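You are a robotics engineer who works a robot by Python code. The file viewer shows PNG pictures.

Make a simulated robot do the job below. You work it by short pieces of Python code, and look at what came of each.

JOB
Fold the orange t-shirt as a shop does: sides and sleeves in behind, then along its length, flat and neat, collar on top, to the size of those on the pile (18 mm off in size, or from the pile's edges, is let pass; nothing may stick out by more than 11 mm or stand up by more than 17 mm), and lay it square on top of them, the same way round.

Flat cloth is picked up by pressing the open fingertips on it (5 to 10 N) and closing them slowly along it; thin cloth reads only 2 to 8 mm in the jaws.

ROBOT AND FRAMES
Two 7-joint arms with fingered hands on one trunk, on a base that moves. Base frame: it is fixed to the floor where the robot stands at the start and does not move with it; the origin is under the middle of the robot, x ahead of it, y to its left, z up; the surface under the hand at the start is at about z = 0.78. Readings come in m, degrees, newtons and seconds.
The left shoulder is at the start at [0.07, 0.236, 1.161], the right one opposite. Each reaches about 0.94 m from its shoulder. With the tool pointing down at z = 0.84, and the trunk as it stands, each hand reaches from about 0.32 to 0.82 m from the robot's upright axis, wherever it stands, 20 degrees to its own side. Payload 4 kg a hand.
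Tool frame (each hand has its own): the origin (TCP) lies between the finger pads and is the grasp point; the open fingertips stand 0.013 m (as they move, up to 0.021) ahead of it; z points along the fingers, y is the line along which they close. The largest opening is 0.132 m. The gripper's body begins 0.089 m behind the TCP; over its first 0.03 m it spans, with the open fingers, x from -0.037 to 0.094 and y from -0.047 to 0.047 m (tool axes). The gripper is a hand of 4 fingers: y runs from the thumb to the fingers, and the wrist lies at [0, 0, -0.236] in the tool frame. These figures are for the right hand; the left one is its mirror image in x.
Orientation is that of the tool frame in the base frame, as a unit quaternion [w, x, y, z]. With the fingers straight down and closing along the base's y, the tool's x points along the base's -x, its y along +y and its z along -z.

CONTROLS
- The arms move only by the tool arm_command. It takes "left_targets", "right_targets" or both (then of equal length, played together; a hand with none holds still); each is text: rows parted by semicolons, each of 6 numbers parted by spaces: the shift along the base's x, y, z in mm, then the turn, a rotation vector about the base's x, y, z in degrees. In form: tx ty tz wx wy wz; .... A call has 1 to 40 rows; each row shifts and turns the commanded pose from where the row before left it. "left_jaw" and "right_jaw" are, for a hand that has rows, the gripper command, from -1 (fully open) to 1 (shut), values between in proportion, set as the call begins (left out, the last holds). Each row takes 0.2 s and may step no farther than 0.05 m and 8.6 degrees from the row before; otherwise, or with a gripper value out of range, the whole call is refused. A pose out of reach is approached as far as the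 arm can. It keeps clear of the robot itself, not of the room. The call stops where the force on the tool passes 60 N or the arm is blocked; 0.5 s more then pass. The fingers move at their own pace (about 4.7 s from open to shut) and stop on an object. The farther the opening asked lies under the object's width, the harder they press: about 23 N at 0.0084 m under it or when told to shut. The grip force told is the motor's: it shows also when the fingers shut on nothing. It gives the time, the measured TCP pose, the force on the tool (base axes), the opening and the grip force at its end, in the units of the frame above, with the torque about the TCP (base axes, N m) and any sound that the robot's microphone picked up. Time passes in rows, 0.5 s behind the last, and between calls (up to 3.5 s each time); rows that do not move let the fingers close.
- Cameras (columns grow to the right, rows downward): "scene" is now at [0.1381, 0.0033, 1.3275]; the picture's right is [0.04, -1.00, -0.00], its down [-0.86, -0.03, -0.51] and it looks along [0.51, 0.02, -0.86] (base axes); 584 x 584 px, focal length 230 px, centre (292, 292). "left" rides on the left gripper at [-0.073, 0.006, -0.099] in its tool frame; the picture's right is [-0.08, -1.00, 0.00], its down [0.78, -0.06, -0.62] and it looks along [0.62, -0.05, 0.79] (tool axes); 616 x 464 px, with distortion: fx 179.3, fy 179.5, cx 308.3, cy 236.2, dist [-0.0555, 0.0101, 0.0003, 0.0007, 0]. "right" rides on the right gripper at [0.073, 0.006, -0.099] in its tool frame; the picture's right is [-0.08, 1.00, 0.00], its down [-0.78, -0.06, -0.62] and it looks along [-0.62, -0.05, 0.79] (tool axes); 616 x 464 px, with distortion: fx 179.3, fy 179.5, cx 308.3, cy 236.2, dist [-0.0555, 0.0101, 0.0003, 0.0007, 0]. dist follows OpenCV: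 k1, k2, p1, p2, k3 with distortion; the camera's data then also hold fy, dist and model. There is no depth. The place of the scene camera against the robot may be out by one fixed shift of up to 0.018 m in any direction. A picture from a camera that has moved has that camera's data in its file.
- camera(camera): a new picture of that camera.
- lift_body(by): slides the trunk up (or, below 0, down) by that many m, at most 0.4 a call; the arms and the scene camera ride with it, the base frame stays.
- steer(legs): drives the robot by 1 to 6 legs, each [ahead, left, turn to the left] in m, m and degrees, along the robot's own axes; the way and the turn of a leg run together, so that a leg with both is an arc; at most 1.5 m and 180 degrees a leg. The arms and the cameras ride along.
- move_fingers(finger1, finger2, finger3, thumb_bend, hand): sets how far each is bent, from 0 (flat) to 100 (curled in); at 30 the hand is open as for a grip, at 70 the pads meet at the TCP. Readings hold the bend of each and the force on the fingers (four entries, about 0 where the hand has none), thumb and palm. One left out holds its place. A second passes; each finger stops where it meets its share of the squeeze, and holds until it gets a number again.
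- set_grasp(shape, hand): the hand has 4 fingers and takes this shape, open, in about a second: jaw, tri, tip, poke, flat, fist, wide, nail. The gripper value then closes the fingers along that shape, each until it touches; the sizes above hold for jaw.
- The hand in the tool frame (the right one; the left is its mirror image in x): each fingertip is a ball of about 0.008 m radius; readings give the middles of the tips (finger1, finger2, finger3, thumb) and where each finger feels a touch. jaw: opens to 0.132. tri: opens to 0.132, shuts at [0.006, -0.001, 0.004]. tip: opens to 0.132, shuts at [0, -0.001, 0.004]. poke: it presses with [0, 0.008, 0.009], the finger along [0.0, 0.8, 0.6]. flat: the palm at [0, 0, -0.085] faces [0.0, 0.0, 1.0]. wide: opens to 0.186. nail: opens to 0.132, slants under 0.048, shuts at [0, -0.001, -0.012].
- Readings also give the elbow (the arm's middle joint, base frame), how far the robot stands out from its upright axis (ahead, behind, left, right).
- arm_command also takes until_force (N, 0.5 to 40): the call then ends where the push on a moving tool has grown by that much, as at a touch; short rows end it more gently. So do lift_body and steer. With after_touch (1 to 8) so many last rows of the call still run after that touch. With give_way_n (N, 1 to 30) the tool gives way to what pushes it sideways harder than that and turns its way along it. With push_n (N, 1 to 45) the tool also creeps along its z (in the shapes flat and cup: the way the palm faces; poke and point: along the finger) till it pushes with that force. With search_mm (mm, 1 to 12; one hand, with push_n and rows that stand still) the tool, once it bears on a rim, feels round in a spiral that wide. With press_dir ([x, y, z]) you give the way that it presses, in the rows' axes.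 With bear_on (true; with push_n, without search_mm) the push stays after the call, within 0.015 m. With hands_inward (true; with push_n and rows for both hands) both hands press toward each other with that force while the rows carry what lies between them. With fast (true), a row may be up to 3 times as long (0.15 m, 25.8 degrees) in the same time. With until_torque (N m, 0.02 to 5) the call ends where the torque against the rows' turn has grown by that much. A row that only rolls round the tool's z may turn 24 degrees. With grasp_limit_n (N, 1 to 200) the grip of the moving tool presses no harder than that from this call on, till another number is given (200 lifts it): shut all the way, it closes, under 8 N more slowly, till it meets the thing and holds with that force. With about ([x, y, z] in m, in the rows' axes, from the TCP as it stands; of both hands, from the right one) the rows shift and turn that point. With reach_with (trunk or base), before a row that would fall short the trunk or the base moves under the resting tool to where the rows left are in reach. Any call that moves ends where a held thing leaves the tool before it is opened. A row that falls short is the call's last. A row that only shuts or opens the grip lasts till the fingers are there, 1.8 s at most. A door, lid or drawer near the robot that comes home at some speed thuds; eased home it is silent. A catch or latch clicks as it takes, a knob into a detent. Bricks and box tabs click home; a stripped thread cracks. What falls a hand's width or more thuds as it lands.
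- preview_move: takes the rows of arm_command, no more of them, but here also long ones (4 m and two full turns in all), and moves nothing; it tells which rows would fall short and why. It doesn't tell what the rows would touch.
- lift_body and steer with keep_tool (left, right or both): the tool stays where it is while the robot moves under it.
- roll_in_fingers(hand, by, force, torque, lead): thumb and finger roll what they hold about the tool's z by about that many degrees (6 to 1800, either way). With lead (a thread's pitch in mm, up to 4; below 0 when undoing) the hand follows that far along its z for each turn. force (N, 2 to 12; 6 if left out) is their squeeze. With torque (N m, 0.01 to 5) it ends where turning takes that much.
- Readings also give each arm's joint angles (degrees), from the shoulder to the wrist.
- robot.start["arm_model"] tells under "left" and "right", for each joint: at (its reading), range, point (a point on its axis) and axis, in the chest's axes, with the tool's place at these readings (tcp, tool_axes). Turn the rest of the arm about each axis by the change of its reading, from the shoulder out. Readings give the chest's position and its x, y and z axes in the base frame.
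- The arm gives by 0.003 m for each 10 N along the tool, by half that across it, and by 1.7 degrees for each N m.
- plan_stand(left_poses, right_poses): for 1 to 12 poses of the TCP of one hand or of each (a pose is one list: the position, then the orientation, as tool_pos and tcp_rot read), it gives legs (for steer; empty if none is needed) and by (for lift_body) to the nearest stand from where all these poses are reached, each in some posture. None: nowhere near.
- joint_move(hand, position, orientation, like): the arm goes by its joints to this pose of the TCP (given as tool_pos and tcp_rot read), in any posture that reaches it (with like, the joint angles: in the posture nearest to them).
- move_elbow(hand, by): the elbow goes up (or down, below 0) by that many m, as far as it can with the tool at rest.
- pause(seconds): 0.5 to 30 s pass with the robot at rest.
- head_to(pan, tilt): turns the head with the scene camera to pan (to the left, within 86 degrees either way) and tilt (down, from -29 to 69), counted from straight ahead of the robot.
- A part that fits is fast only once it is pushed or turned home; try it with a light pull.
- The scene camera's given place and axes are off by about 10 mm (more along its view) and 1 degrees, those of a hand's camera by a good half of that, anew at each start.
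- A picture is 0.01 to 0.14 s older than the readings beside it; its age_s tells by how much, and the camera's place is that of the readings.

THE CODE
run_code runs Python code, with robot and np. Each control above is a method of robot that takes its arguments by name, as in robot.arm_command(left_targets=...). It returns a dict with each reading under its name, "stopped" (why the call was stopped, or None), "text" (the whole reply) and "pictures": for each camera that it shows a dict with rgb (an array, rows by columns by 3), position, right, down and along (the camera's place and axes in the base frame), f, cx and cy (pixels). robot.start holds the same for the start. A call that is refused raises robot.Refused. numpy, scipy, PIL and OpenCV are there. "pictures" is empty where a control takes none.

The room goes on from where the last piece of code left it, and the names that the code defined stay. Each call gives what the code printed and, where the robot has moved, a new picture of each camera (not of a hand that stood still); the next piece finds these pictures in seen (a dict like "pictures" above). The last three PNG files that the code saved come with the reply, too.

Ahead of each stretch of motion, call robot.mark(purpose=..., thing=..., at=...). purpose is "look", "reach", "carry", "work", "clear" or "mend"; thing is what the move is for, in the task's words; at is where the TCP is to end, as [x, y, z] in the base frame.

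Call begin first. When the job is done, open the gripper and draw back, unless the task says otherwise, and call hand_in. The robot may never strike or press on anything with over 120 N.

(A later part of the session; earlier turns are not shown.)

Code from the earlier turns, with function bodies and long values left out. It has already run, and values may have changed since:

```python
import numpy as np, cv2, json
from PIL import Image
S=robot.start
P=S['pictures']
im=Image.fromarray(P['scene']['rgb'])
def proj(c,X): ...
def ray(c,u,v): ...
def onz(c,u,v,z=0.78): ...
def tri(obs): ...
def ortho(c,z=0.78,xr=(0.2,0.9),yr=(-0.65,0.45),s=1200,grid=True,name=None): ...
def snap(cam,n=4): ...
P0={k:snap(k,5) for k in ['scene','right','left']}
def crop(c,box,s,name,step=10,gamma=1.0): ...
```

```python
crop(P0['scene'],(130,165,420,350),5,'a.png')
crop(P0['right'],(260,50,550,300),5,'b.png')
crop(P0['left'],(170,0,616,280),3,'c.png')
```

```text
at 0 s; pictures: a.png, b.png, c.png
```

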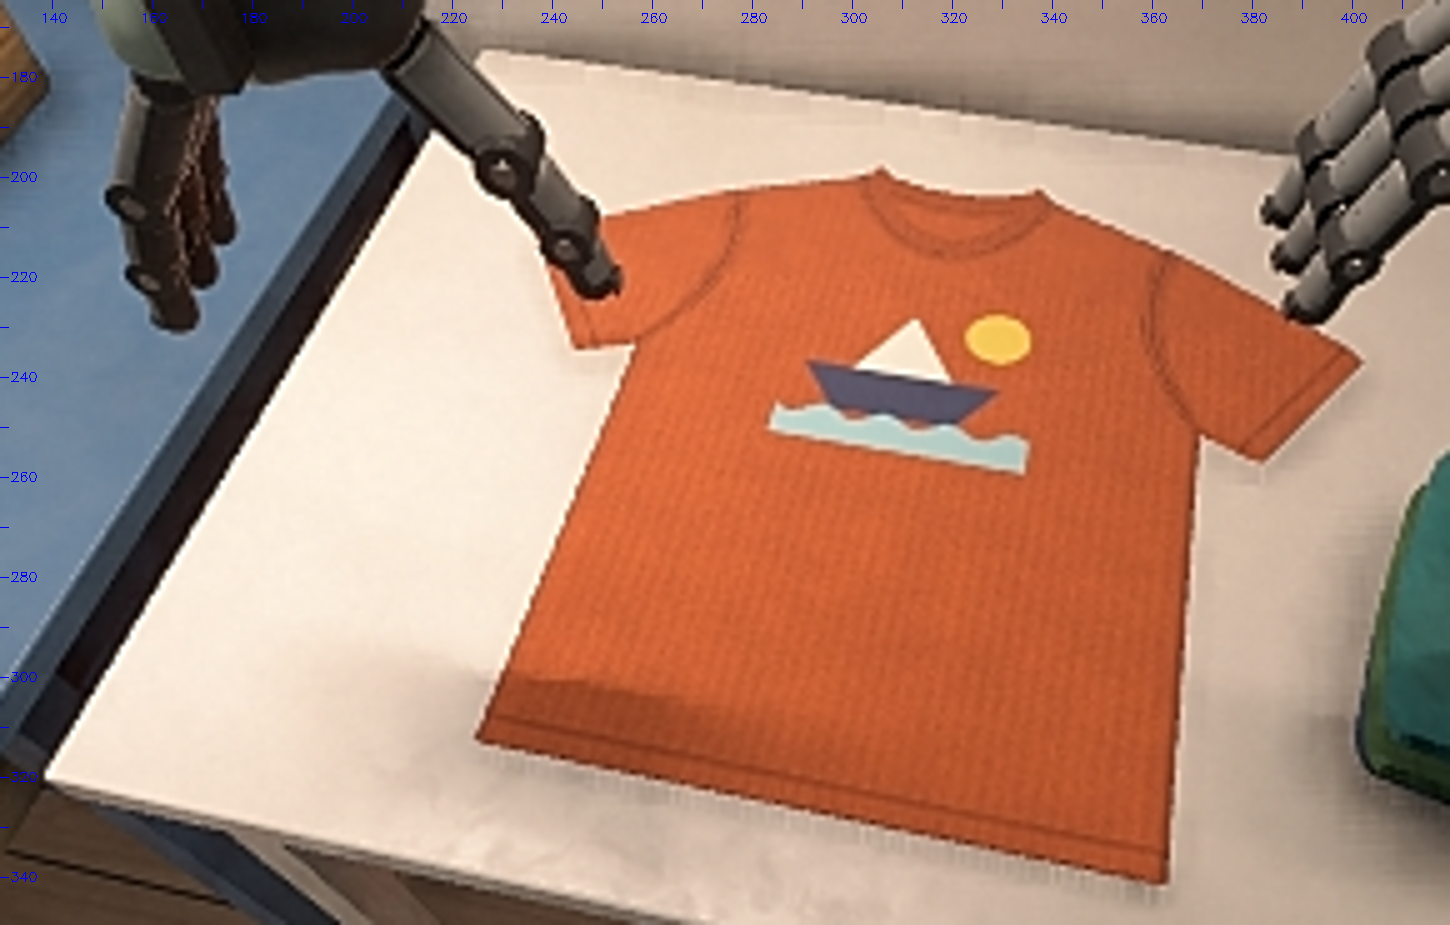

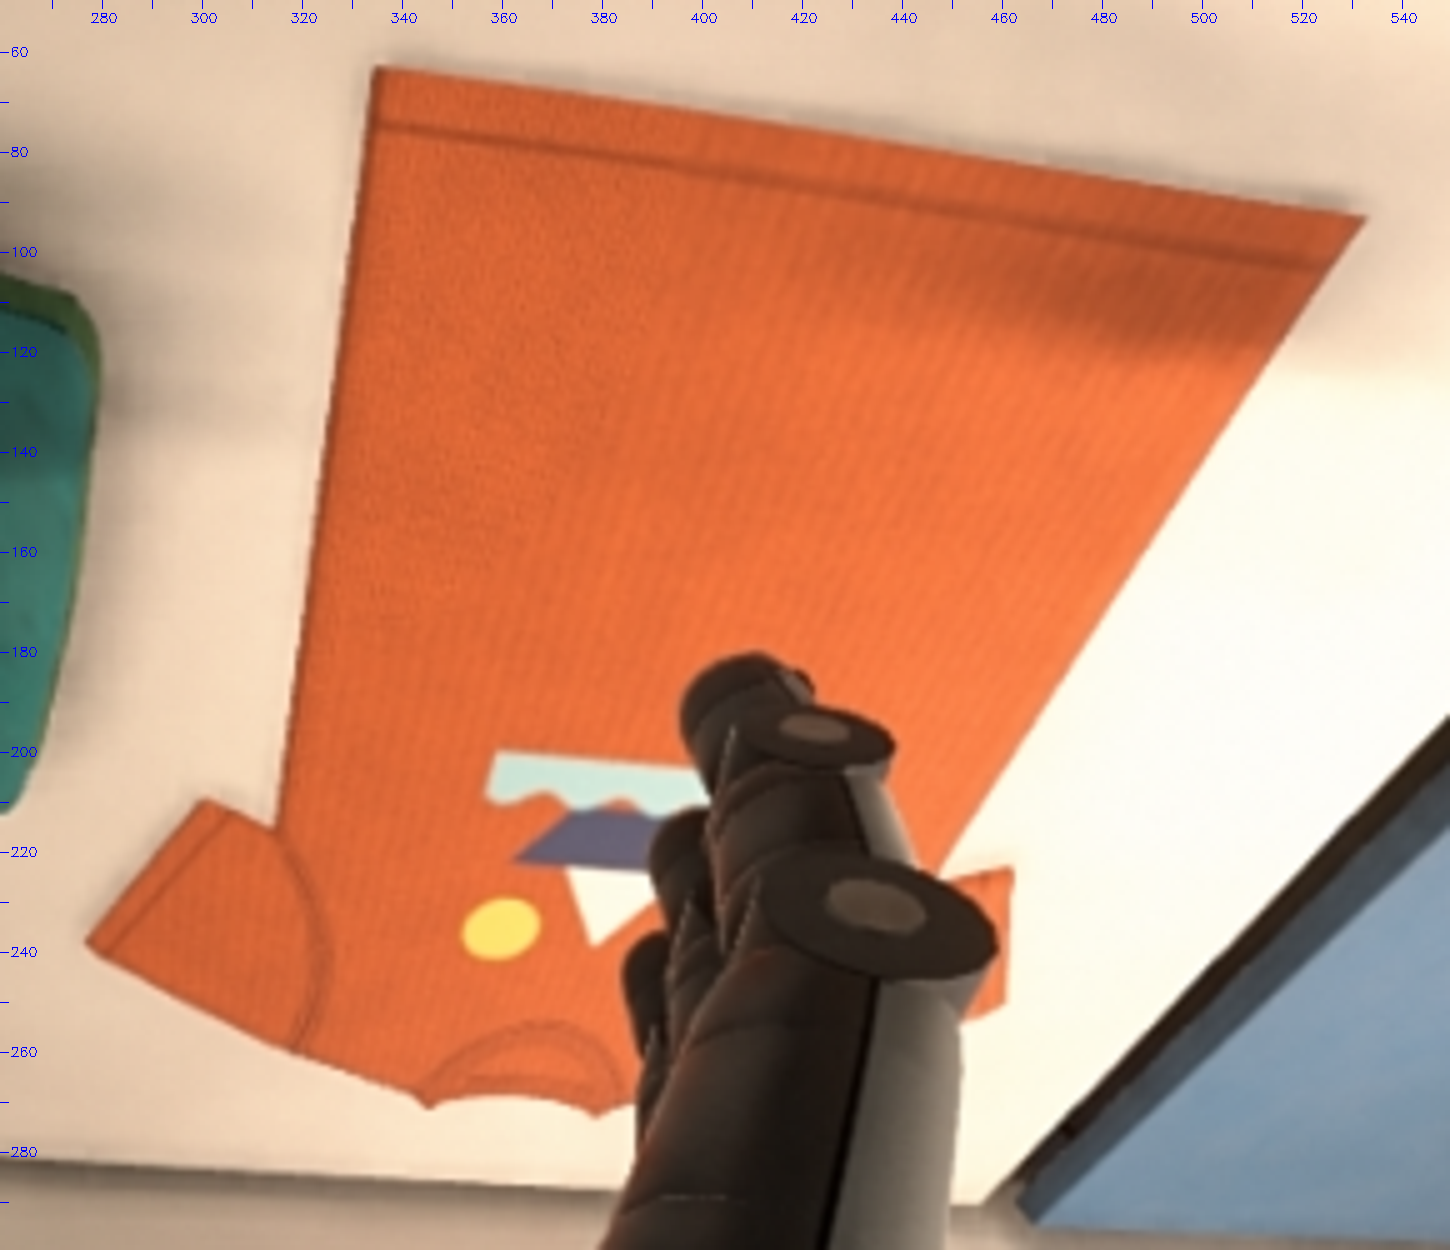

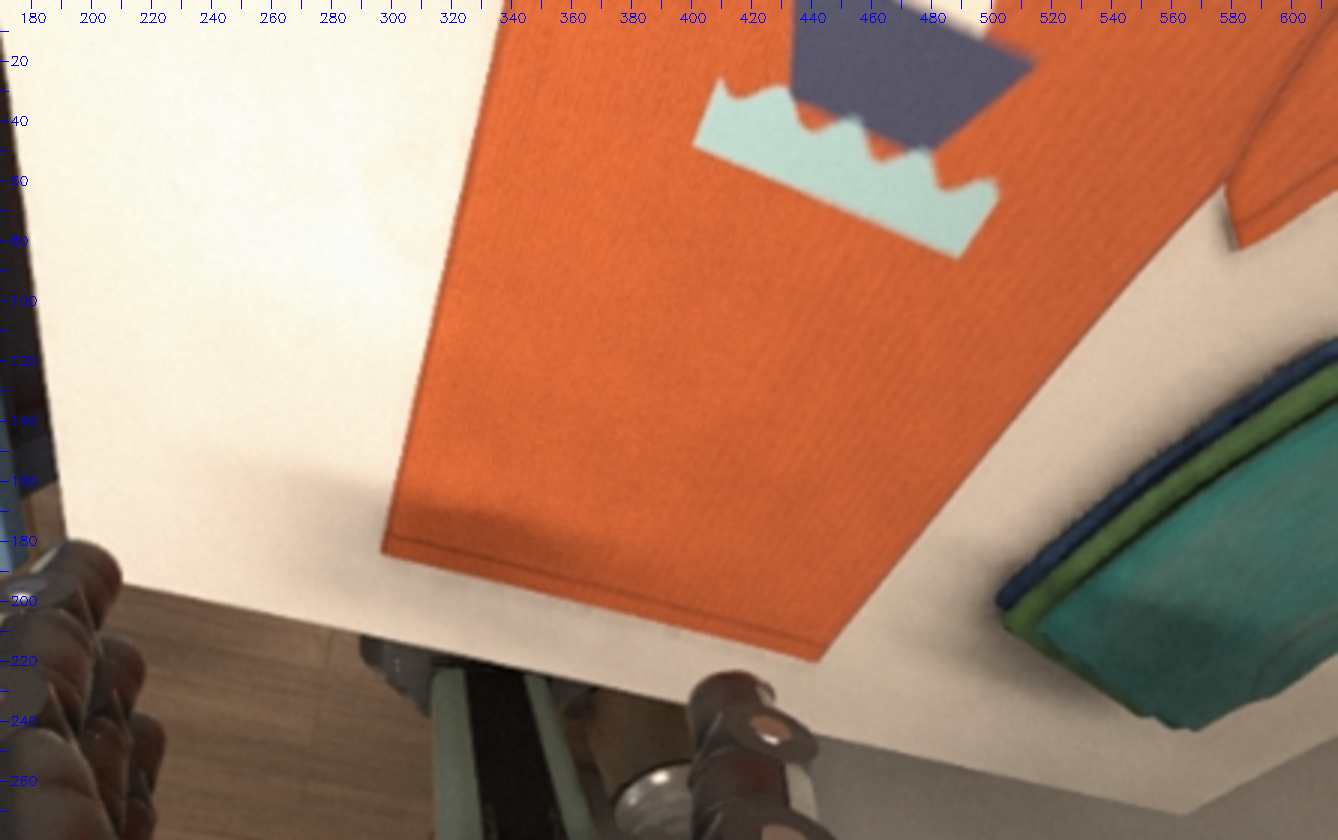

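```python
from scipy.optimize import least_squares
from scipy.spatial.transform import Rotation as Rot
def cs(x,y): return (130+x/5-.5,165+y/5-.5)
def cr(x,y): return (260+x/5-.5,50+y/5-.5)
def cl(x,y): return (170+x/3-.5,y/3-.5)
F={'hemL':{'scene':cs(474,742),'right':cr(1368,216),'left':cl(380,553)},
'hemR':{'scene':cs(1168,885),'right':cr(373,66),'left':cl(818,663)},
'waveL':{'scene':cs(767,430),'left':cl(692,146)},
'waveR':{'scene':cs(1025,475),'right':cr(496,750),'left':cl(958,260)},
'boatR':{'scene':cs(1001,391),'right':cr(511,862),'left':cl(1038,65)},
'sun':{'scene':cs(998,339.5),'right':cr(501,929)},
'sail':{'scene':cs(917,317),'right':cr(594,948)},
'pitR':{'scene':cs(1199,435),'right':cr(275,828),'left':cl(1224,184)},
'slRlow':{'scene':cs(1262,464),'right':cr(204,798),'left':cl(1238,251)},
'slRtip':{'scene':cs(1364,361),'right':cr(84,944)},
'slLlow':{'scene':cs(576,350),'right':cr(1014,866)},
'colL':{'scene':cs(882,167),'right':cr(597,1119)},
'colR':{'scene':cs(1041,189),'right':cr(429,1110)},
'tabFL':{'scene':cs(482,49),'right':cr(980,1204)},
'tabNL':{'scene':cs(43,778)},
'pitL':{'scene':cs(635,344)},
'slLtip':{'right':cr(1005,1003)},
'shR':{'scene':cs(1175,254),'right':cr(296,1053)},
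'shL':{'scene':cs(745,190)},
'tabNR':{'left':cl(1187,815)},
}
def adj(c,p):
    # p: shift and turn in the camera's own axes
    c=dict(c);M=np.array([c['right'],c['down'],c['along']]).T
    c['position']=np.array(c['position'])+M@p[:3]
    M2=M@Rot.from_rotvec(p[3:6]).as_matrix()
    c['right'],c['down'],c['along']=M2.T
    return c
names=list(F);cams=['scene','right','left']
def res(x):
    C={k:adj(P0[k],x[6*i:6*i+6]) for i,k in enumerate(cams)}
    z=x[18];r=[]
    for j,n in enumerate(names):
        X=np.array([*x[19+2*j:21+2*j],z-(0.003 if n.startswith('tab') else 0)])
        for k,uv in F[n].items(): r+=list((proj(C[k],X)-uv)/0.5)
    r+=list(x[0:3]/0.012)+list(x[3:6]/0.015)
    for i in (1,2): r+=list(x[6*i:6*i+3]/0.005)+list(x[6*i+3:6*i+6]/0.009)
    r.append((z-0.783)/0.006)
    return np.array(r)
x0=np.r_[np.zeros(18),0.783,np.concatenate([onz(P0[list(F[n])[0]],*list(F[n].values())[0])[:2] for n in names])]
sol=least_squares(res,x0);x=sol.x
np.set_printoptions(precision=4,suppress=True,linewidth=160)
print(sol.cost,x[18]);CAL={k:x[6*i:6*i+6] for i,k in enumerate(cams)}
for k in cams: print(k,CAL[k][:3]*1000,np.degrees(CAL[k][3:]))
PT={n:x[19+2*j:21+2*j] for j,n in enumerate(names)}
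C0={k:adj(P0[k],CAL[k]) for k in cams}
h=PT['hemL']-PT['hemR'];ev=h/np.linalg.norm(h);eu=np.array([ev[1],-ev[0]]);o=(PT['hemL']+PT['hemR'])/2
print('axis',np.degrees(np.arctan2(eu[1],eu[0])))
for n in names: print(n,PT[n],'shirt frame',np.array([(PT[n]-o)@eu,(PT[n]-o)@ev]))
def ps(x,y): return (390+x/8-.5,240+y/8-.5)
def pr(x,y): return (120+x/7-.5,60+y/7-.5)
def pl(x,y): return (480+x/7-.5,90+y/7-.5)
for n,a,b in [('colnear',ps(1008,735),pr(80,337)),('colfar',ps(985,435),pr(191,769)),('sh near low',ps(925,862),pr(128,92)),('green sh',ps(868,902),pr(190,77)),('foldnear',ps(162,580),pr(1073,394)),('foldfar',ps(235,122),pr(992,1066)),('neck',ps(724,490),pr(441,665))]:
    print(n,tri([(C0['scene'],*a),(C0['right'],*b)]))
print(tri([(C0['scene'],*ps(162,580)),(C0['right'],*pr(1073,394)),(C0['left'],*pl(255,848))]))
```

```text
8.396173730402314 0.7814514417230425
scene [-1.9733  4.8634 -9.4453] [-0.4396 -0.6429 -0.4721]
right [ 2.2288  5.3103 -1.4737] [-0.0817 -0.1997  0.5063]
left [ 2.0965 -1.0365  4.6805] [-0.4962 -0.2752 -0.397 ]
axis -9.557724395621626
hemL [0.3758 0.1996] shirt frame [0.     0.1809]
hemR [ 0.3157 -0.1571] shirt frame [ 0.     -0.1809]
waveL [0.5933 0.0608] shirt frame [0.2375 0.0801]
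waveR [ 0.5669 -0.0972] shirt frame [ 0.2377 -0.0801]
boatR [ 0.6321 -0.0842] shirt frame [ 0.2998 -0.0564]
sun [ 0.6769 -0.0844] shirt frame [ 0.3441 -0.0492]
sail [ 0.6945 -0.0308] shirt frame [0.3525 0.0066]
pitR [ 0.6034 -0.206 ] shirt frame [ 0.2918 -0.1813]
slRlow [ 0.5822 -0.2403] shirt frame [ 0.2765 -0.2187]
slRtip [ 0.6691 -0.3172] shirt frame [ 0.3751 -0.28  ]
slLlow [0.6546 0.191 ] shirt frame [0.2763 0.2186]
colL [ 0.8432 -0.0046] shirt frame [0.4948 0.0571]
colR [ 0.8244 -0.1179] shirt frame [ 0.4951 -0.0578]
tabFL [0.9754 0.3141] shirt frame [0.5722 0.3933]
tabNL [0.3448 0.4218] shirt frame [-0.0675  0.3948]
pitL [0.662  0.1518] shirt frame [0.2901 0.1813]
slLtip [0.7585 0.2329] shirt frame [0.3719 0.2773]
shR [ 0.7632 -0.2045] shirt frame [ 0.4491 -0.1533]
shL [0.814  0.0926] shirt frame [0.4499 0.1481]
tabNR [ 0.1617 -0.6919] shirt frame [-0.0631 -0.7338]
colnear (array([ 0.3432, -0.4969,  0.825 ]), [array([-0.1, -0. ]), array([-0.1,  0. ])])
colfar (array([ 0.4408, -0.5262,  0.831 ]), [array([-0., -0.]), array([0., 0.])])
sh near low (array([ 0.3036, -0.4564,  0.8263]), [array([-0.2, -0. ]), array([-0.3, -0.1])])
green sh (array([ 0.2988, -0.4567,  0.8033]), [array([-0.1, -0. ]), array([-0.1, -0. ])])
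foldnear (array([ 0.3797, -0.263 ,  0.8271]), [array([-0., -0.]), array([-0., -0.])])
foldfar (array([ 0.5552, -0.322 ,  0.8305]), [array([0.2, 0.1]), array([0.2, 0.2])])
neck (array([ 0.4245, -0.4497,  0.8181]), [array([-0.1, -0. ]), array([-0.2, -0. ])])
(array([ 0.3799, -0.2632,  0.8259]), [array([-0.2,  0.1]), array([-0.,  0.]), array([ 0.3, -0. ])])
at 0 s; pictures: none, as the robot has not moved
```

```python
a=ortho(C0['scene'],z=0.828,xr=(0.27,0.6),yr=(-0.57,-0.22),s=2200)
b=ortho(C0['right'],z=0.828,xr=(0.27,0.6),yr=(-0.57,-0.22),s=2200)
Image.fromarray((255*(np.hstack([a,b])/255.)**0.7).astype(np.uint8)).save('a.png')
def mask_teal(o):
    h=cv2.cvtColor(o,cv2.COLOR_RGB2HSV);return (h[...,0]>70)&(h[...,0]<100)&(h[...,1]>60)
for k in ['scene','right']:
    o=ortho(C0[k],z=0.828,xr=(0.27,0.6),yr=(-0.57,-0.22),s=2000,grid=False)
    m=mask_teal(o).astype(np.uint8);m=cv2.morphologyEx(m,cv2.MORPH_OPEN,np.ones((5,5)))
    ct=max(cv2.findContours(m,0,1)[0],key=cv2.contourArea)[:,0]
    pts=np.stack([0.6-(ct[:,1]+.5)/2000,-0.22-(ct[:,0]+.5)/2000],1)
    print(k,cv2.minAreaRect((pts*1000).astype(np.float32)))
    for ang in (-107,-108,-109,-110):
        e=np.array([np.cos(np.radians(ang)),np.sin(np.radians(ang))]);f=np.array([-e[1],e[0]])
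        U=pts@e;V=pts@f;print(ang,U.min().round(4),U.max().round(4),V.min().round(4),V.max().round(4),np.ptp(U).round(4),np.ptp(V).round(4))
crop(P0['scene'],(0,0,584,420),2,'b.png',step=20)
```

```text
scene ((431.0717468261719, -393.91851806640625), (242.0637664794922, 212.1980438232422), 70.6969985961914)
-107 0.129 0.3738 0.4179 0.6313 0.2449 0.2134
-108 0.1204 0.3637 0.4237 0.6363 0.2433 0.2127
-109 0.1111 0.3534 0.4293 0.6416 0.2423 0.2123
-110 0.1017 0.3444 0.4348 0.6467 0.2427 0.2119
right ((431.4062194824219, -394.81439208984375), (241.56845092773438, 201.91761779785156), 70.8663558959961)
-107 0.1299 0.3741 0.4239 0.6276 0.2442 0.2037
-108 0.1213 0.364 0.4297 0.632 0.2427 0.2024
-109 0.1121 0.3538 0.4353 0.6372 0.2417 0.2019
-110 0.1027 0.345 0.4406 0.6425 0.2423 0.2019
at 0 s; pictures: a.png, b.png
```

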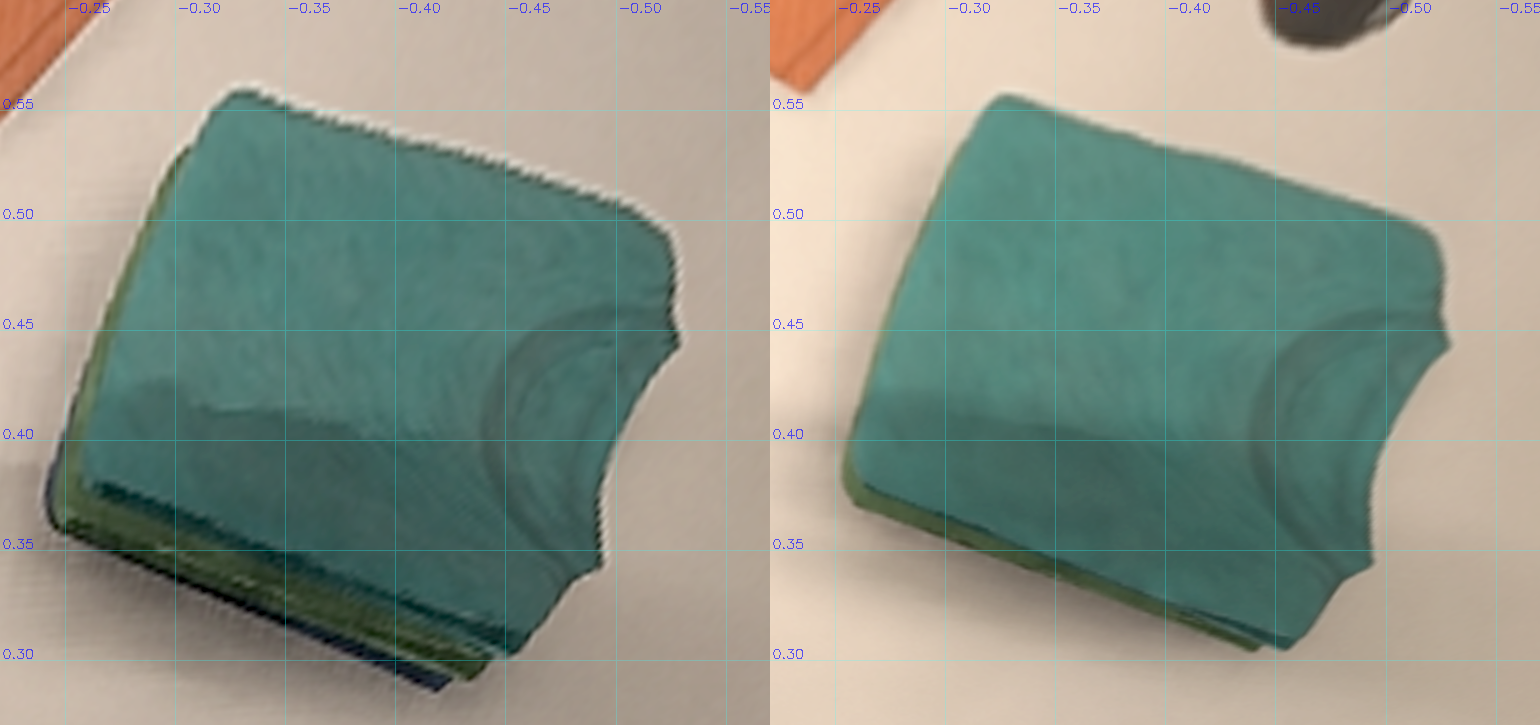

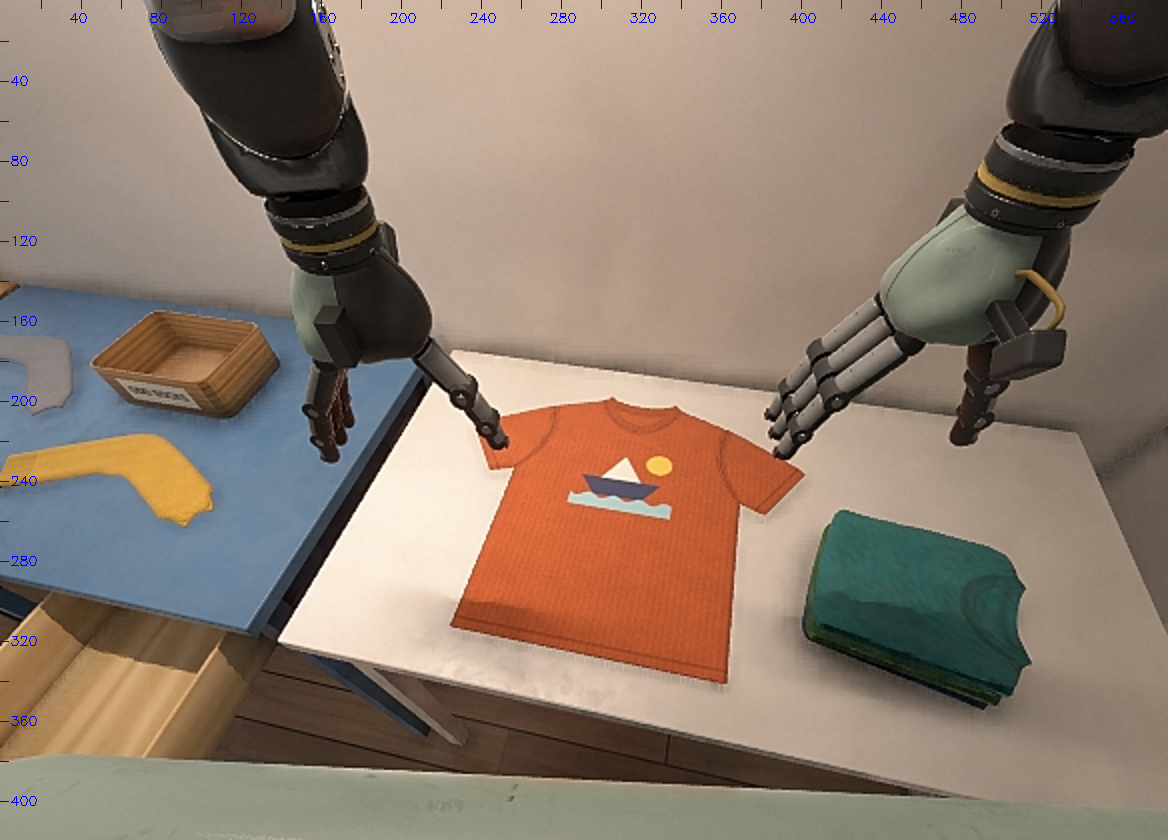

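```python
O=o_=np.array((PT['hemL']+PT['hemR'])/2);EU=eu.copy();EV=ev.copy();TH=np.degrees(np.arctan2(EU[1],EU[0]));ZT=0.779
def W(u,v,z): return np.array([*(O+u*EU+v*EV),z])
def UV(p): d=np.array(p)[...,:2]-O; return np.stack([d@EU,d@EV],-1)
R0=Rot.from_matrix(np.diag([-1.,1,-1]))
def RZ(a): return Rot.from_euler('z',a,degrees=True)
def ori(yaw,lean=0,ldir=0):
    # lean: the fingers point by that angle toward the heading ldir
    ax=np.array([np.sin(np.radians(ldir)),-np.cos(np.radians(ldir)),0])
    return Rot.from_rotvec(ax*np.radians(lean))*RZ(yaw)*R0
ST=dict(S)
def cur(h,st=None):
    st=st or ST;q=st[h+'_tcp_rot'];return np.array(st[h+'_tool_pos'],float),Rot.from_quat([q[1],q[2],q[3],q[0]])
def rows(start,path):
    p,R=start;out=[]
    for p2,R2 in path:
        out.append(' '.join('%.2f'%t for t in [*((np.array(p2)-p)*1000),*np.degrees((R2*R.inv()).as_rotvec())]));p,R=np.array(p2),R2
    return '; '.join(out)
def prev(L=None,Rr=None):
    kw={}
    if L: kw['left_targets']=rows(cur('left'),L)
    if Rr: kw['right_targets']=rows(cur('right'),Rr)
    try: return robot.preview_move(**kw)
    except robot.Refused as e: return {'text':'REFUSED '+str(e)}
y=TH+90
fl=[(0.02,0.80),(0.0,1.05),(-0.03,1.30),(0.2,1.08),(0.46,0.81)]
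r=prev([(W(u,0.155,z),ori(y)) for u,z in fl],[(W(u,-0.155,z),ori(y)) for u,z in fl])
print(r.keys());print(r['text'])
```

```text
dict_keys(['stopped', 'text', 'left hand would fall short', 'right hand would fall short', 'left fingertips at the last pose, as now bent (base frame)', 'right fingertips at the last pose, as now bent (base frame)', 'pictures'])
left hand would fall short: row 3, 4, 5 (row 3: joint 1, 5 at its end (1 is at the shoulder); short by 0.09 m and 0.0 degrees; no clear posture reaches the last pose from here; it does with the base 0.2 m ahead and 0.0 to the left; with reach_with the robot looks for a place from which the rows are in reach)
right hand would fall short: row 3, 4, 5 (row 3: joint 1, 5 at its end (1 is at the shoulder); short by 0.072 m and 0.0 degrees; the last pose is in reach with the trunk moved by -0.05 m; with reach_with the robot looks for a place from which the rows are in reach)
left fingertips at the last pose, as now bent (base frame): [[0.755, 0.133, 0.806], [0.751, 0.11, 0.806], [0.747, 0.087, 0.806], [0.899, 0.085, 0.807]]
right fingertips at the last pose, as now bent (base frame): [[0.696, -0.218, 0.806], [0.7, -0.196, 0.806], [0.703, -0.173, 0.806], [0.847, -0.22, 0.807]]
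at 0 s; pictures: scene
```

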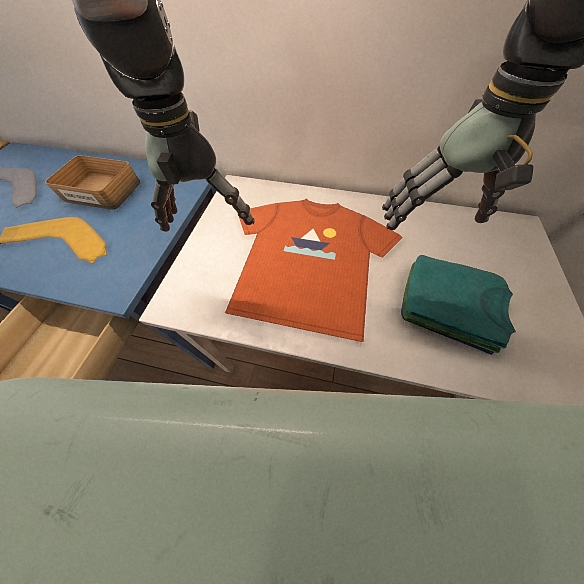

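```python
AM=S['arm_model']
def fk(h,q,chest=None):
    m=AM[h];R=np.eye(3);t=np.zeros(3);pts=[]
    for i in range(7):
        p=np.array(m['point'][i]);a=np.array(m['axis'][i]);a=a/np.linalg.norm(a)
        pts.append(R@p+t)
        Ri=Rot.from_rotvec(a*np.radians(q[i]-m['at'][i])).as_matrix()
        t=t+R@(p-Ri@p);R=R@Ri
    pts.append(R@np.array(m['tcp'])+t);Rt=R@np.array(m['tool_axes']).T
    pts=np.array(pts)
    if chest is not None:
        Rc=RZ(chest[3]).as_matrix();pts=pts@Rc.T+np.array(chest[:3]);Rt=Rc@Rt
    return pts,Rt
def ik(h,p,R,chest,q0=None):
    m=AM[h];rg=np.array(m['range']);q0=np.array(m['at'] if q0 is None else q0,float)
    q0=np.clip(q0,rg[:,0]+3.1,rg[:,1]-3.1)
    mid=rg.mean(1);hw=np.ptp(rg,axis=1)/2
    def f(q):
        pts,Rt=fk(h,q,chest)
        return np.r_[(pts[-1]-p)*1000,np.degrees((Rot.from_matrix(Rt)*R.inv()).as_rotvec())*3,0.6*((q-mid)/hw)**3,(q-q0)*0.002]
    s=least_squares(f,q0,bounds=(rg[:,0]+3,rg[:,1]-3),max_nfev=60)
    r=f(s.x);return s.x,np.linalg.norm(r[:3]),np.linalg.norm(r[3:6])/3
m=np.array(AM['left']['point']);print(np.linalg.norm(m[3]-m[1]),np.linalg.norm(m[4]-m[3]),np.linalg.norm(m[5]-m[4]),np.linalg.norm(m[5]-m[3]))
def test(h,poses,chest,q=None):
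    for p,R in poses:
        q,e,a=ik(h,p,R,chest,q);pts,_=fk(h,q,chest)
        print(h[0],np.round(p,2),'err %.0f %.0f'%(e,a),np.round(q).astype(int),'elb',pts[3].round(2))
    return q
for dz in (0,0.1,0.2):
    print('dz',dz)
    ch=(0.003,0,1.1615+dz,0)
    fl=[(0.02,0.80,0),(0.0,1.05,15),(0.0,1.29,30),(0.2,1.08,30),(0.48,0.81,30)]
    test('left',[(W(u,0.155,z),ori(y,l,TH)) for u,z,l in fl],ch)
    test('right',[(W(u,-0.155,z),ori(y,l,TH)) for u,z,l in fl],ch)
```

```text
0.34871938575307226 0.28190815880353665 0.07842741867484865 0.3184714272897963
dz 0
l [0.39 0.17 0.8 ] err 0 0 [ 107   37 -121  129  -65   -2  -12] elb [0.35 0.42 1.23]
l [0.37 0.17 1.05] err 5 2 [137  47 -97 141 -81  29  -4] elb [0.25 0.47 1.35]
l [0.37 0.17 1.29] err 21 8 [167  49 -98 124 -81  43 -17] elb [0.13 0.48 1.4 ]
l [0.57 0.14 1.08] err 0 0 [ 137   36 -114  116  -67    8  -20] elb [0.28 0.42 1.37]
l [0.84 0.09 0.81] err 0 0 [  88   -4 -126   22  -43   17  -55] elb [0.41 0.19 1.13]
r [ 0.34 -0.13  0.8 ] err 0 0 [ 107   30 -121  136  -63   -5   21] elb [ 0.38 -0.38  1.24]
r [ 0.32 -0.13  1.05] err 14 6 [137  31 -90 141 -81  37  30] elb [ 0.28 -0.39  1.39]
r [ 0.32 -0.13  1.29] err 32 14 [167  42 -89 128 -81  48  13] elb [ 0.13 -0.44  1.44]
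r [ 0.52 -0.16  1.08] err 0 0 [ 146   32 -118  125  -71   11    8] elb [ 0.25 -0.39  1.41]
r [ 0.79 -0.21  0.81] err 0 0 [  87   21 -100   55  -57  -17  -48] elb [ 0.4  -0.33  1.14]
dz 0.1
l [0.39 0.17 0.8 ] err 0 0 [  88   37 -119  119  -64  -15  -21] elb [0.36 0.42 1.24]
l [0.37 0.17 1.05] err 14 6 [119  45 -99 141 -81  13  -3] elb [0.31 0.46 1.39]
l [0.37 0.17 1.29] err 0 0 [163  49 -97 138 -80  38  -6] elb [0.15 0.48 1.5 ]
l [0.57 0.14 1.08] err 0 0 [ 124   38 -114  120  -65   -7  -18] elb [0.32 0.42 1.41]
l [0.84 0.09 0.81] err 7 2 [  75   -9 -144   12  -27   23  -41] elb [0.39 0.17 1.15]
r [ 0.34 -0.13  0.8 ] err 0 0 [  89   30 -122  126  -63  -19   11] elb [ 0.38 -0.38  1.24]
r [ 0.32 -0.13  1.05] err 23 10 [121  25 -98 141 -81  20  35] elb [ 0.35 -0.35  1.43]
r [ 0.32 -0.13  1.29] err 0 0 [167  34 -90 140 -80  47  26] elb [ 0.14 -0.4   1.56]
r [ 0.52 -0.16  1.08] err 0 0 [ 134   31 -122  130  -68   -5   13] elb [ 0.31 -0.39  1.47]
r [ 0.79 -0.21  0.81] err 0 0 [ 74  17 -92  44 -48 -22 -61] elb [ 0.4  -0.31  1.17]
dz 0.2
l [0.39 0.17 0.8 ] err 0 0 [  75   34 -121  105  -55  -21  -31] elb [0.36 0.41 1.27]
l [0.37 0.17 1.05] err 11 5 [  99   45 -102  141  -81  -10   -4] elb [0.34 0.46 1.4 ]
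l [0.37 0.17 1.29] err 20 9 [145  48 -95 141 -81  30  -3] elb [0.22 0.47 1.57]
l [0.57 0.14 1.08] err 0 0 [ 107   39 -112  119  -63  -22  -22] elb [0.35 0.43 1.43]
l [0.84 0.09 0.81] err 34 7 [  65   -7 -144   11  -16   13  -40] elb [0.37 0.18 1.2 ]
r [ 0.34 -0.13  0.8 ] err 0 0 [  76   27 -125  112  -54  -26   -1] elb [ 0.38 -0.37  1.27]
r [ 0.32 -0.13  1.05] err 20 9 [ 106   20 -108  141  -81   -3   39] elb [ 0.4  -0.33  1.45]
r [ 0.32 -0.13  1.29] err 24 10 [150  25 -91 141 -81  39  35] elb [ 0.23 -0.35  1.65]
r [ 0.52 -0.16  1.08] err 0 0 [ 118   29 -124  128  -67  -21   14] elb [ 0.36 -0.38  1.5 ]
r [ 0.79 -0.21  0.81] err 0 0 [  67   -2 -144   13  -27   14  -29] elb [ 0.38 -0.2   1.21]
at 0 s; pictures: none, as the robot has not moved
```

```python
from scipy.interpolate import PchipInterpolator, CubicSpline
from scipy.spatial.transform import Slerp
def ease(n,e=0.25):
    t=(np.arange(n)+.5)/n;v=np.minimum(1,np.minimum(t,1-t)/e+0.12) if e>0 else np.ones(n);return np.cumsum(v)/v.sum()
def path(start,wps,n,ts=None,e=0.25):
    pts=np.array([start[0]]+[np.array(w[0],float) for w in wps]);Rs=Rot.concatenate([start[1]]+[w[1] for w in wps])
    if ts is None:
        d=np.linalg.norm(np.diff(pts,axis=0),axis=1)+1e-6;ts=np.r_[0,np.cumsum(d)]/d.sum()
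    ts=np.array(ts,float);ts[-1]=1.0
    s=np.clip(ease(n,e),0,1);f=PchipInterpolator(ts,pts);sl=Slerp(ts,Rs)
    return [(f(t),sl(t)) for t in s]
def jaw(w): return float(np.clip(1-2*w/0.132,-1,1))
LOG=[]
def show(r,hs=('left','right')):
    print('t',r.get('time'),'stopped:',r['stopped'])
    for h in hs:
        if h+'_tool_pos' in r:
            print(' ',h,np.round(r[h+'_tool_pos'],4),'uv',UV(r[h+'_tool_pos']).round(4),'F',r[h+'_force'],'w',r[h+'_gripper_width'],'g',r[h+'_finger_force'],'ff',r.get(h+'_finger forces'),'q',np.round(r[h+'_joint angles']).astype(int))
def upd(r):
    LOG.append(r);ST.update({k:v for k,v in r.items() if k!='pictures'});return r
def go(L=None,Rr=None,lj=None,rj=None,hold=0,quiet=False,**kw):
    z='; 0 0 0 0 0 0'*hold
    if L is not None: kw['left_targets']=(rows(cur('left'),L)+z).strip('; ')
    if Rr is not None: kw['right_targets']=(rows(cur('right'),Rr)+z).strip('; ')
    if lj is not None: kw['left_jaw']=lj
    if rj is not None: kw['right_jaw']=rj
    r=upd(robot.arm_command(**kw))
    if not quiet: show(r)
    return r
YH=TH+90
tl=(W(0.033,0.148,0.83),ori(YH));tr=(W(0.033,-0.148,0.83),ori(YH))
L=path(cur('left'),[tl],16);Rr=path(cur('right'),[tr],16)
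pv=prev(L,Rr);print(pv['text'])
if 'none' in pv['text'].lower() or True:
    if not any('row' in str(pv.get(k)) for k in ('left hand would fall short','right hand would fall short')):
        robot.mark(purpose='reach',thing='hem of the orange t-shirt',at=list(map(float,W(0.033,-0.148,0.80))))
        r=go(L,Rr,jaw(0.05),jaw(0.05));print(r['text'])
```

```text
every row is in reach
left fingertips at the last pose, as now bent (base frame): [[0.333, 0.196, 0.825], [0.329, 0.174, 0.825], [0.325, 0.151, 0.825], [0.477, 0.149, 0.826]]
right fingertips at the last pose, as now bent (base frame): [[0.276, -0.14, 0.826], [0.279, -0.118, 0.826], [0.283, -0.095, 0.826], [0.426, -0.142, 0.826]]
t 4.5 stopped: None
  left [0.4014 0.162  0.8305] uv [0.0315 0.148 ] F [0.1, 0.1, 0.1] w 0.0498 g 0.0 ff [0.1, 0.0, 0.0, 0.0, 0.0, 0.0] q [ 117   33 -127  130  -60    5   -9]
  right [ 0.3523 -0.1295  0.8314] uv [ 0.0315 -0.1476] F [0.6, 0.3, 0.1] w 0.0512 g 0.0 ff [0.0, 0.1, 0.0, 0.0, 0.0, 0.0] q [ 119   26 -126  137  -57    3   22]
time: 4.5
left_tool_pos: [0.4014, 0.162, 0.8305]
left_tcp_rot: [0.0, -0.647, 0.763, 0.001]
left_force: [0.1, 0.1, 0.1]
left_wrist_torque: [-0.03, 0.02, 0.0]
left_gripper_width: 0.0498
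left_finger_force: 0.0
left_shape: jaw
left_bend: [55.0, 55.0, 55.0, 55.0]
left_finger forces: [0.1, 0.0, 0.0, 0.0, 0.0, 0.0]
left_fingertips: [[-0.0233, 0.0326, 0.0046], [-0.0002, 0.0329, 0.0056], [0.023, 0.033, 0.0051], [-0.0003, -0.0338, 0.0044]]
left_joint angles: [117.4, 33.0, -126.9, 129.5, -59.8, 4.9, -9.1]
left_elbow: [0.3491, 0.404, 1.285]
right_tool_pos: [0.3523, -0.1295, 0.8314]
right_tcp_rot: [-0.001, -0.647, 0.763, 0.001]
right_force: [0.6, 0.3, 0.1]
right_wrist_torque: [-0.04, 0.1, 0.0]
right_gripper_width: 0.0512
right_finger_force: 0.0
right_shape: jaw
right_bend: [55.0, 55.0, 55.0, 54.0]
right_finger forces: [0.0, 0.1, 0.0, 0.0, 0.0, 0.0]
right_fingertips: [[0.0231, 0.0331, 0.0049], [0.0, 0.0324, 0.0044], [-0.0234, 0.0328, 0.0055], [-0.0001, -0.0349, 0.0032]]
right_joint angles: [118.7, 26.5, -126.0, 136.8, -56.7, 2.6, 22.3]
right_elbow: [0.362, -0.3679, 1.3]
left joints allow a turn about the tool's z of: [160.0, -180.0]
right joints allow a turn about the tool's z of: [150.0, -190.0]
trunk travel left (down, up): [-0.641, 0.299]
robot x, y, heading: [0.0027, 0.0013, -0.1]
stands out: [0.47, 0.29, 0.48, 0.44]
chest position: [0.0036, 0.0002, 1.161]
chest axes: [[1.0, 0.0, -0.0032], [0.0, 1.0, -0.0002], [0.0032, 0.0002, 1.0]]
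head pan, tilt: [2.3, 59.3]
at 4 s; pictures: scene, right, left
```

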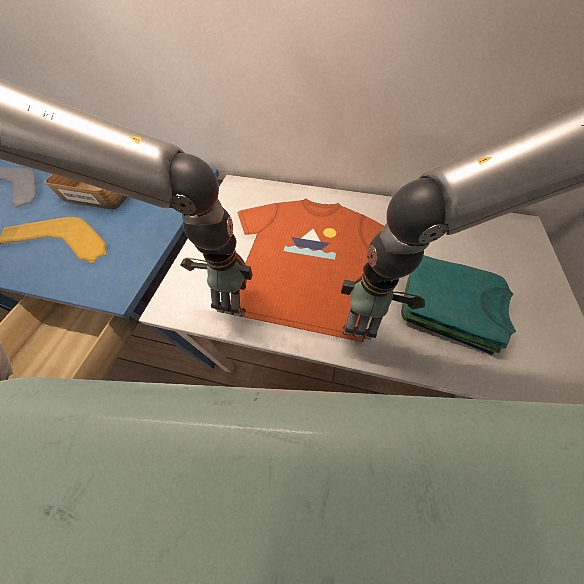

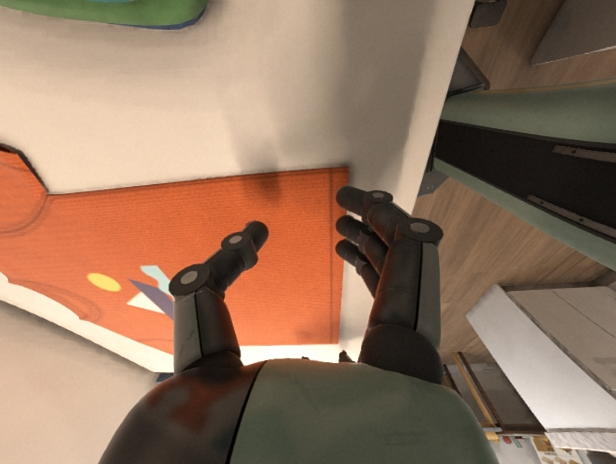

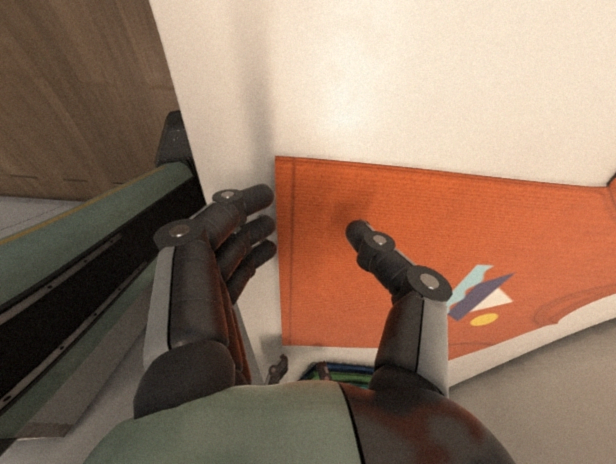

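```python
def cal(k,c): return adj(c,CAL[k])
for k,uv in (('right',(348.5,166)),('left',(275,155.5))):
    print(k,UV(onz(cal(k,seen[k]),*uv,0.7815)),UV(onz(seen[k],*uv,0.7815)))
def tips(h,st=None):
    st=st or ST;p,R=cur(h,st);return R.apply(np.array(st[h+'_fingertips']))+p
def overlay(k,c,pts,box,s,name=None,gamma=0.8):
    a=(255*(c['rgb']/255.)**gamma).astype(np.uint8)
    im=np.array(Image.fromarray(a).crop(box).resize(((box[2]-box[0])*s,(box[3]-box[1])*s),Image.BICUBIC))
    for p in pts:
        q=proj(c,p)
        if np.all(np.isfinite(q)): cv2.circle(im,(int((q[0]-box[0]+.5)*s),int((q[1]-box[1]+.5)*s)),3,(0,255,0),-1)
    if name: Image.fromarray(im).save(name)
    return im
ims=[]
for k in ('left','right'):
    T=tips(k);G=T.copy();G[:,2]=0.7815
    ims.append(overlay(k,cal(k,seen[k]),list(T)+list(G),(200,130,420,310),3))
Image.fromarray(np.hstack(ims)).save('a.png')
overlay('scene',cal('scene',seen['scene']),list(tips('left'))+list(tips('right')),(190,270,400,360),6,'b.png');
```

```text
right [-0.0058 -0.1696] [-0.0029 -0.175 ]
left [0.0038 0.1812] [0.0019 0.1835]
at 4 s; pictures: a.png, b.png
```

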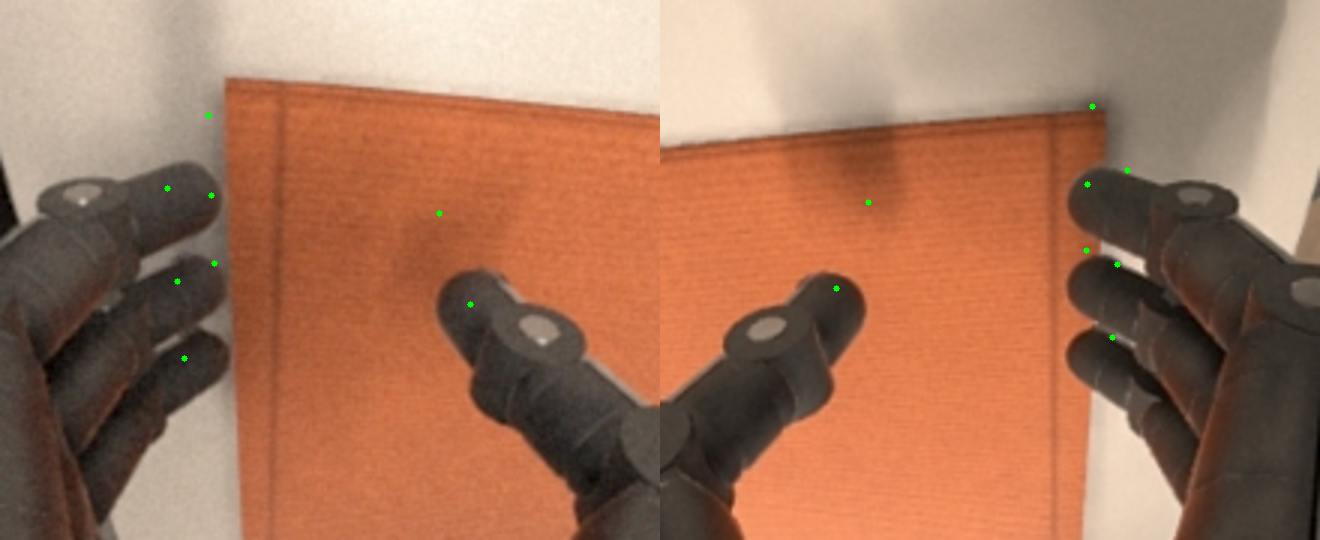

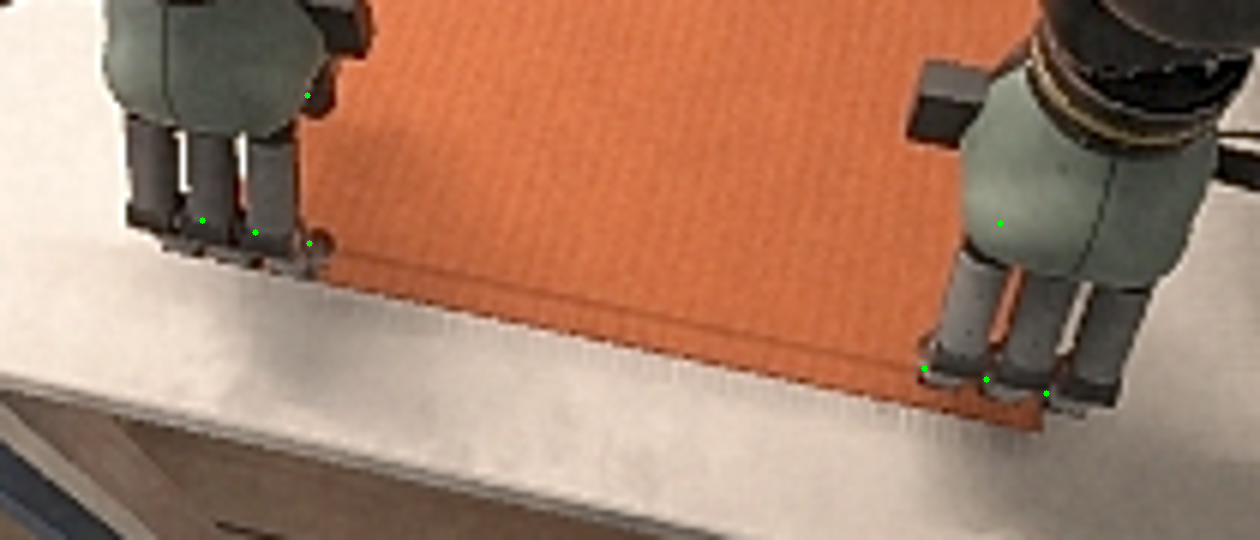

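```python
tl=(W(0.037,0.150,0.799),ori(YH));tr=(W(0.032,-0.146,0.799),ori(YH))
r=go(path(cur('left'),[tl],4),path(cur('right'),[tr],4))
r=go([],[],hold=7,push_n=7)
print(r['text'])
```

```text
t 5.7 stopped: None
  left [0.408  0.1627 0.7989] uv [0.0379 0.1498] F [0.1, 0.0, 0.1] w 0.0498 g 0.0 ff [0.0, 0.1, 0.0, 0.1, 0.0, 0.1] q [ 110   34 -125  126  -61    0  -12]
  right [ 0.3529 -0.1278  0.7983] uv [ 0.0318 -0.1458] F [0.5, 0.1, 0.3] w 0.0512 g 0.1 ff [0.0, 0.0, 0.1, 0.1, 0.0, 0.1] q [ 111   26 -125  134  -59   -3   21]
t 7.6 stopped: None
  left [0.4079 0.1623 0.7959] uv [0.0378 0.1494] F [0.2, 0.8, 7.2] w 0.0502 g 0.0 ff [0.0, 0.1, 0.0, 0.0, 0.0, 0.0] q [ 110   33 -125  126  -61    0  -12]
  right [ 0.3535 -0.1277  0.7962] uv [ 0.0323 -0.1456] F [1.0, -0.8, 7.5] w 0.0495 g 0.1 ff [0.0, 0.0, 0.0, 0.0, 0.0, 0.0] q [ 111   26 -126  134  -58   -3   21]
time: 7.6
left_tool_pos: [0.4079, 0.1623, 0.7959]
left_tcp_rot: [-0.001, -0.646, 0.763, 0.001]
left_force: [0.2, 0.8, 7.2]
left_mean force: [0.11, 0.58, 5.75]
left_wrist_torque: [0.01, 0.12, -0.03]
left_gripper_width: 0.0502
left_finger_force: 0.0
left_shape: jaw
left_bend: [55.0, 55.0, 55.0, 55.0]
left_finger forces: [0.0, 0.1, 0.0, 0.0, 0.0, 0.0]
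left_fingertips: [[-0.0233, 0.0326, 0.0046], [-0.0002, 0.0329, 0.0056], [0.023, 0.033, 0.0051], [-0.0005, -0.0353, 0.0039]]
left_joint angles: [109.9, 33.4, -125.4, 125.7, -61.1, 0.1, -12.3]
left_elbow: [0.362, 0.405, 1.2479]
right_tool_pos: [0.3535, -0.1277, 0.7962]
right_tcp_rot: [0.0, -0.643, 0.765, 0.002]
right_force: [1.0, -0.8, 7.5]
right_mean force: [0.85, -0.38, 6.14]
right_wrist_torque: [-0.03, 0.28, 0.02]
right_gripper_width: 0.0495
right_finger_force: 0.1
right_shape: jaw
right_bend: [55.0, 55.0, 55.0, 55.0]
right_finger forces: [0.0, 0.0, 0.0, 0.0, 0.0, 0.0]
right_fingertips: [[0.0231, 0.0331, 0.0049], [0.0, 0.0324, 0.0044], [-0.0234, 0.0328, 0.0055], [-0.0002, -0.0347, 0.0043]]
right_joint angles: [110.9, 26.5, -125.5, 134.1, -58.5, -3.4, 20.6]
right_elbow: [0.3781, -0.3671, 1.259]
left joints allow a turn about the tool's z of: [160.0, -190.0]
right joints allow a turn about the tool's z of: [150.0, -190.0]
trunk travel left (down, up): [-0.641, 0.299]
robot x, y, heading: [0.0027, 0.0013, -0.1]
stands out: [0.48, 0.29, 0.49, 0.44]
chest position: [0.003, 0.0001, 1.1612]
chest axes: [[1.0, 0.0, -0.0026], [0.0, 1.0, -0.0001], [0.0026, 0.0001, 1.0]]
head pan, tilt: [2.3, 59.3]
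at 8 s; pictures: scene, right, left
```

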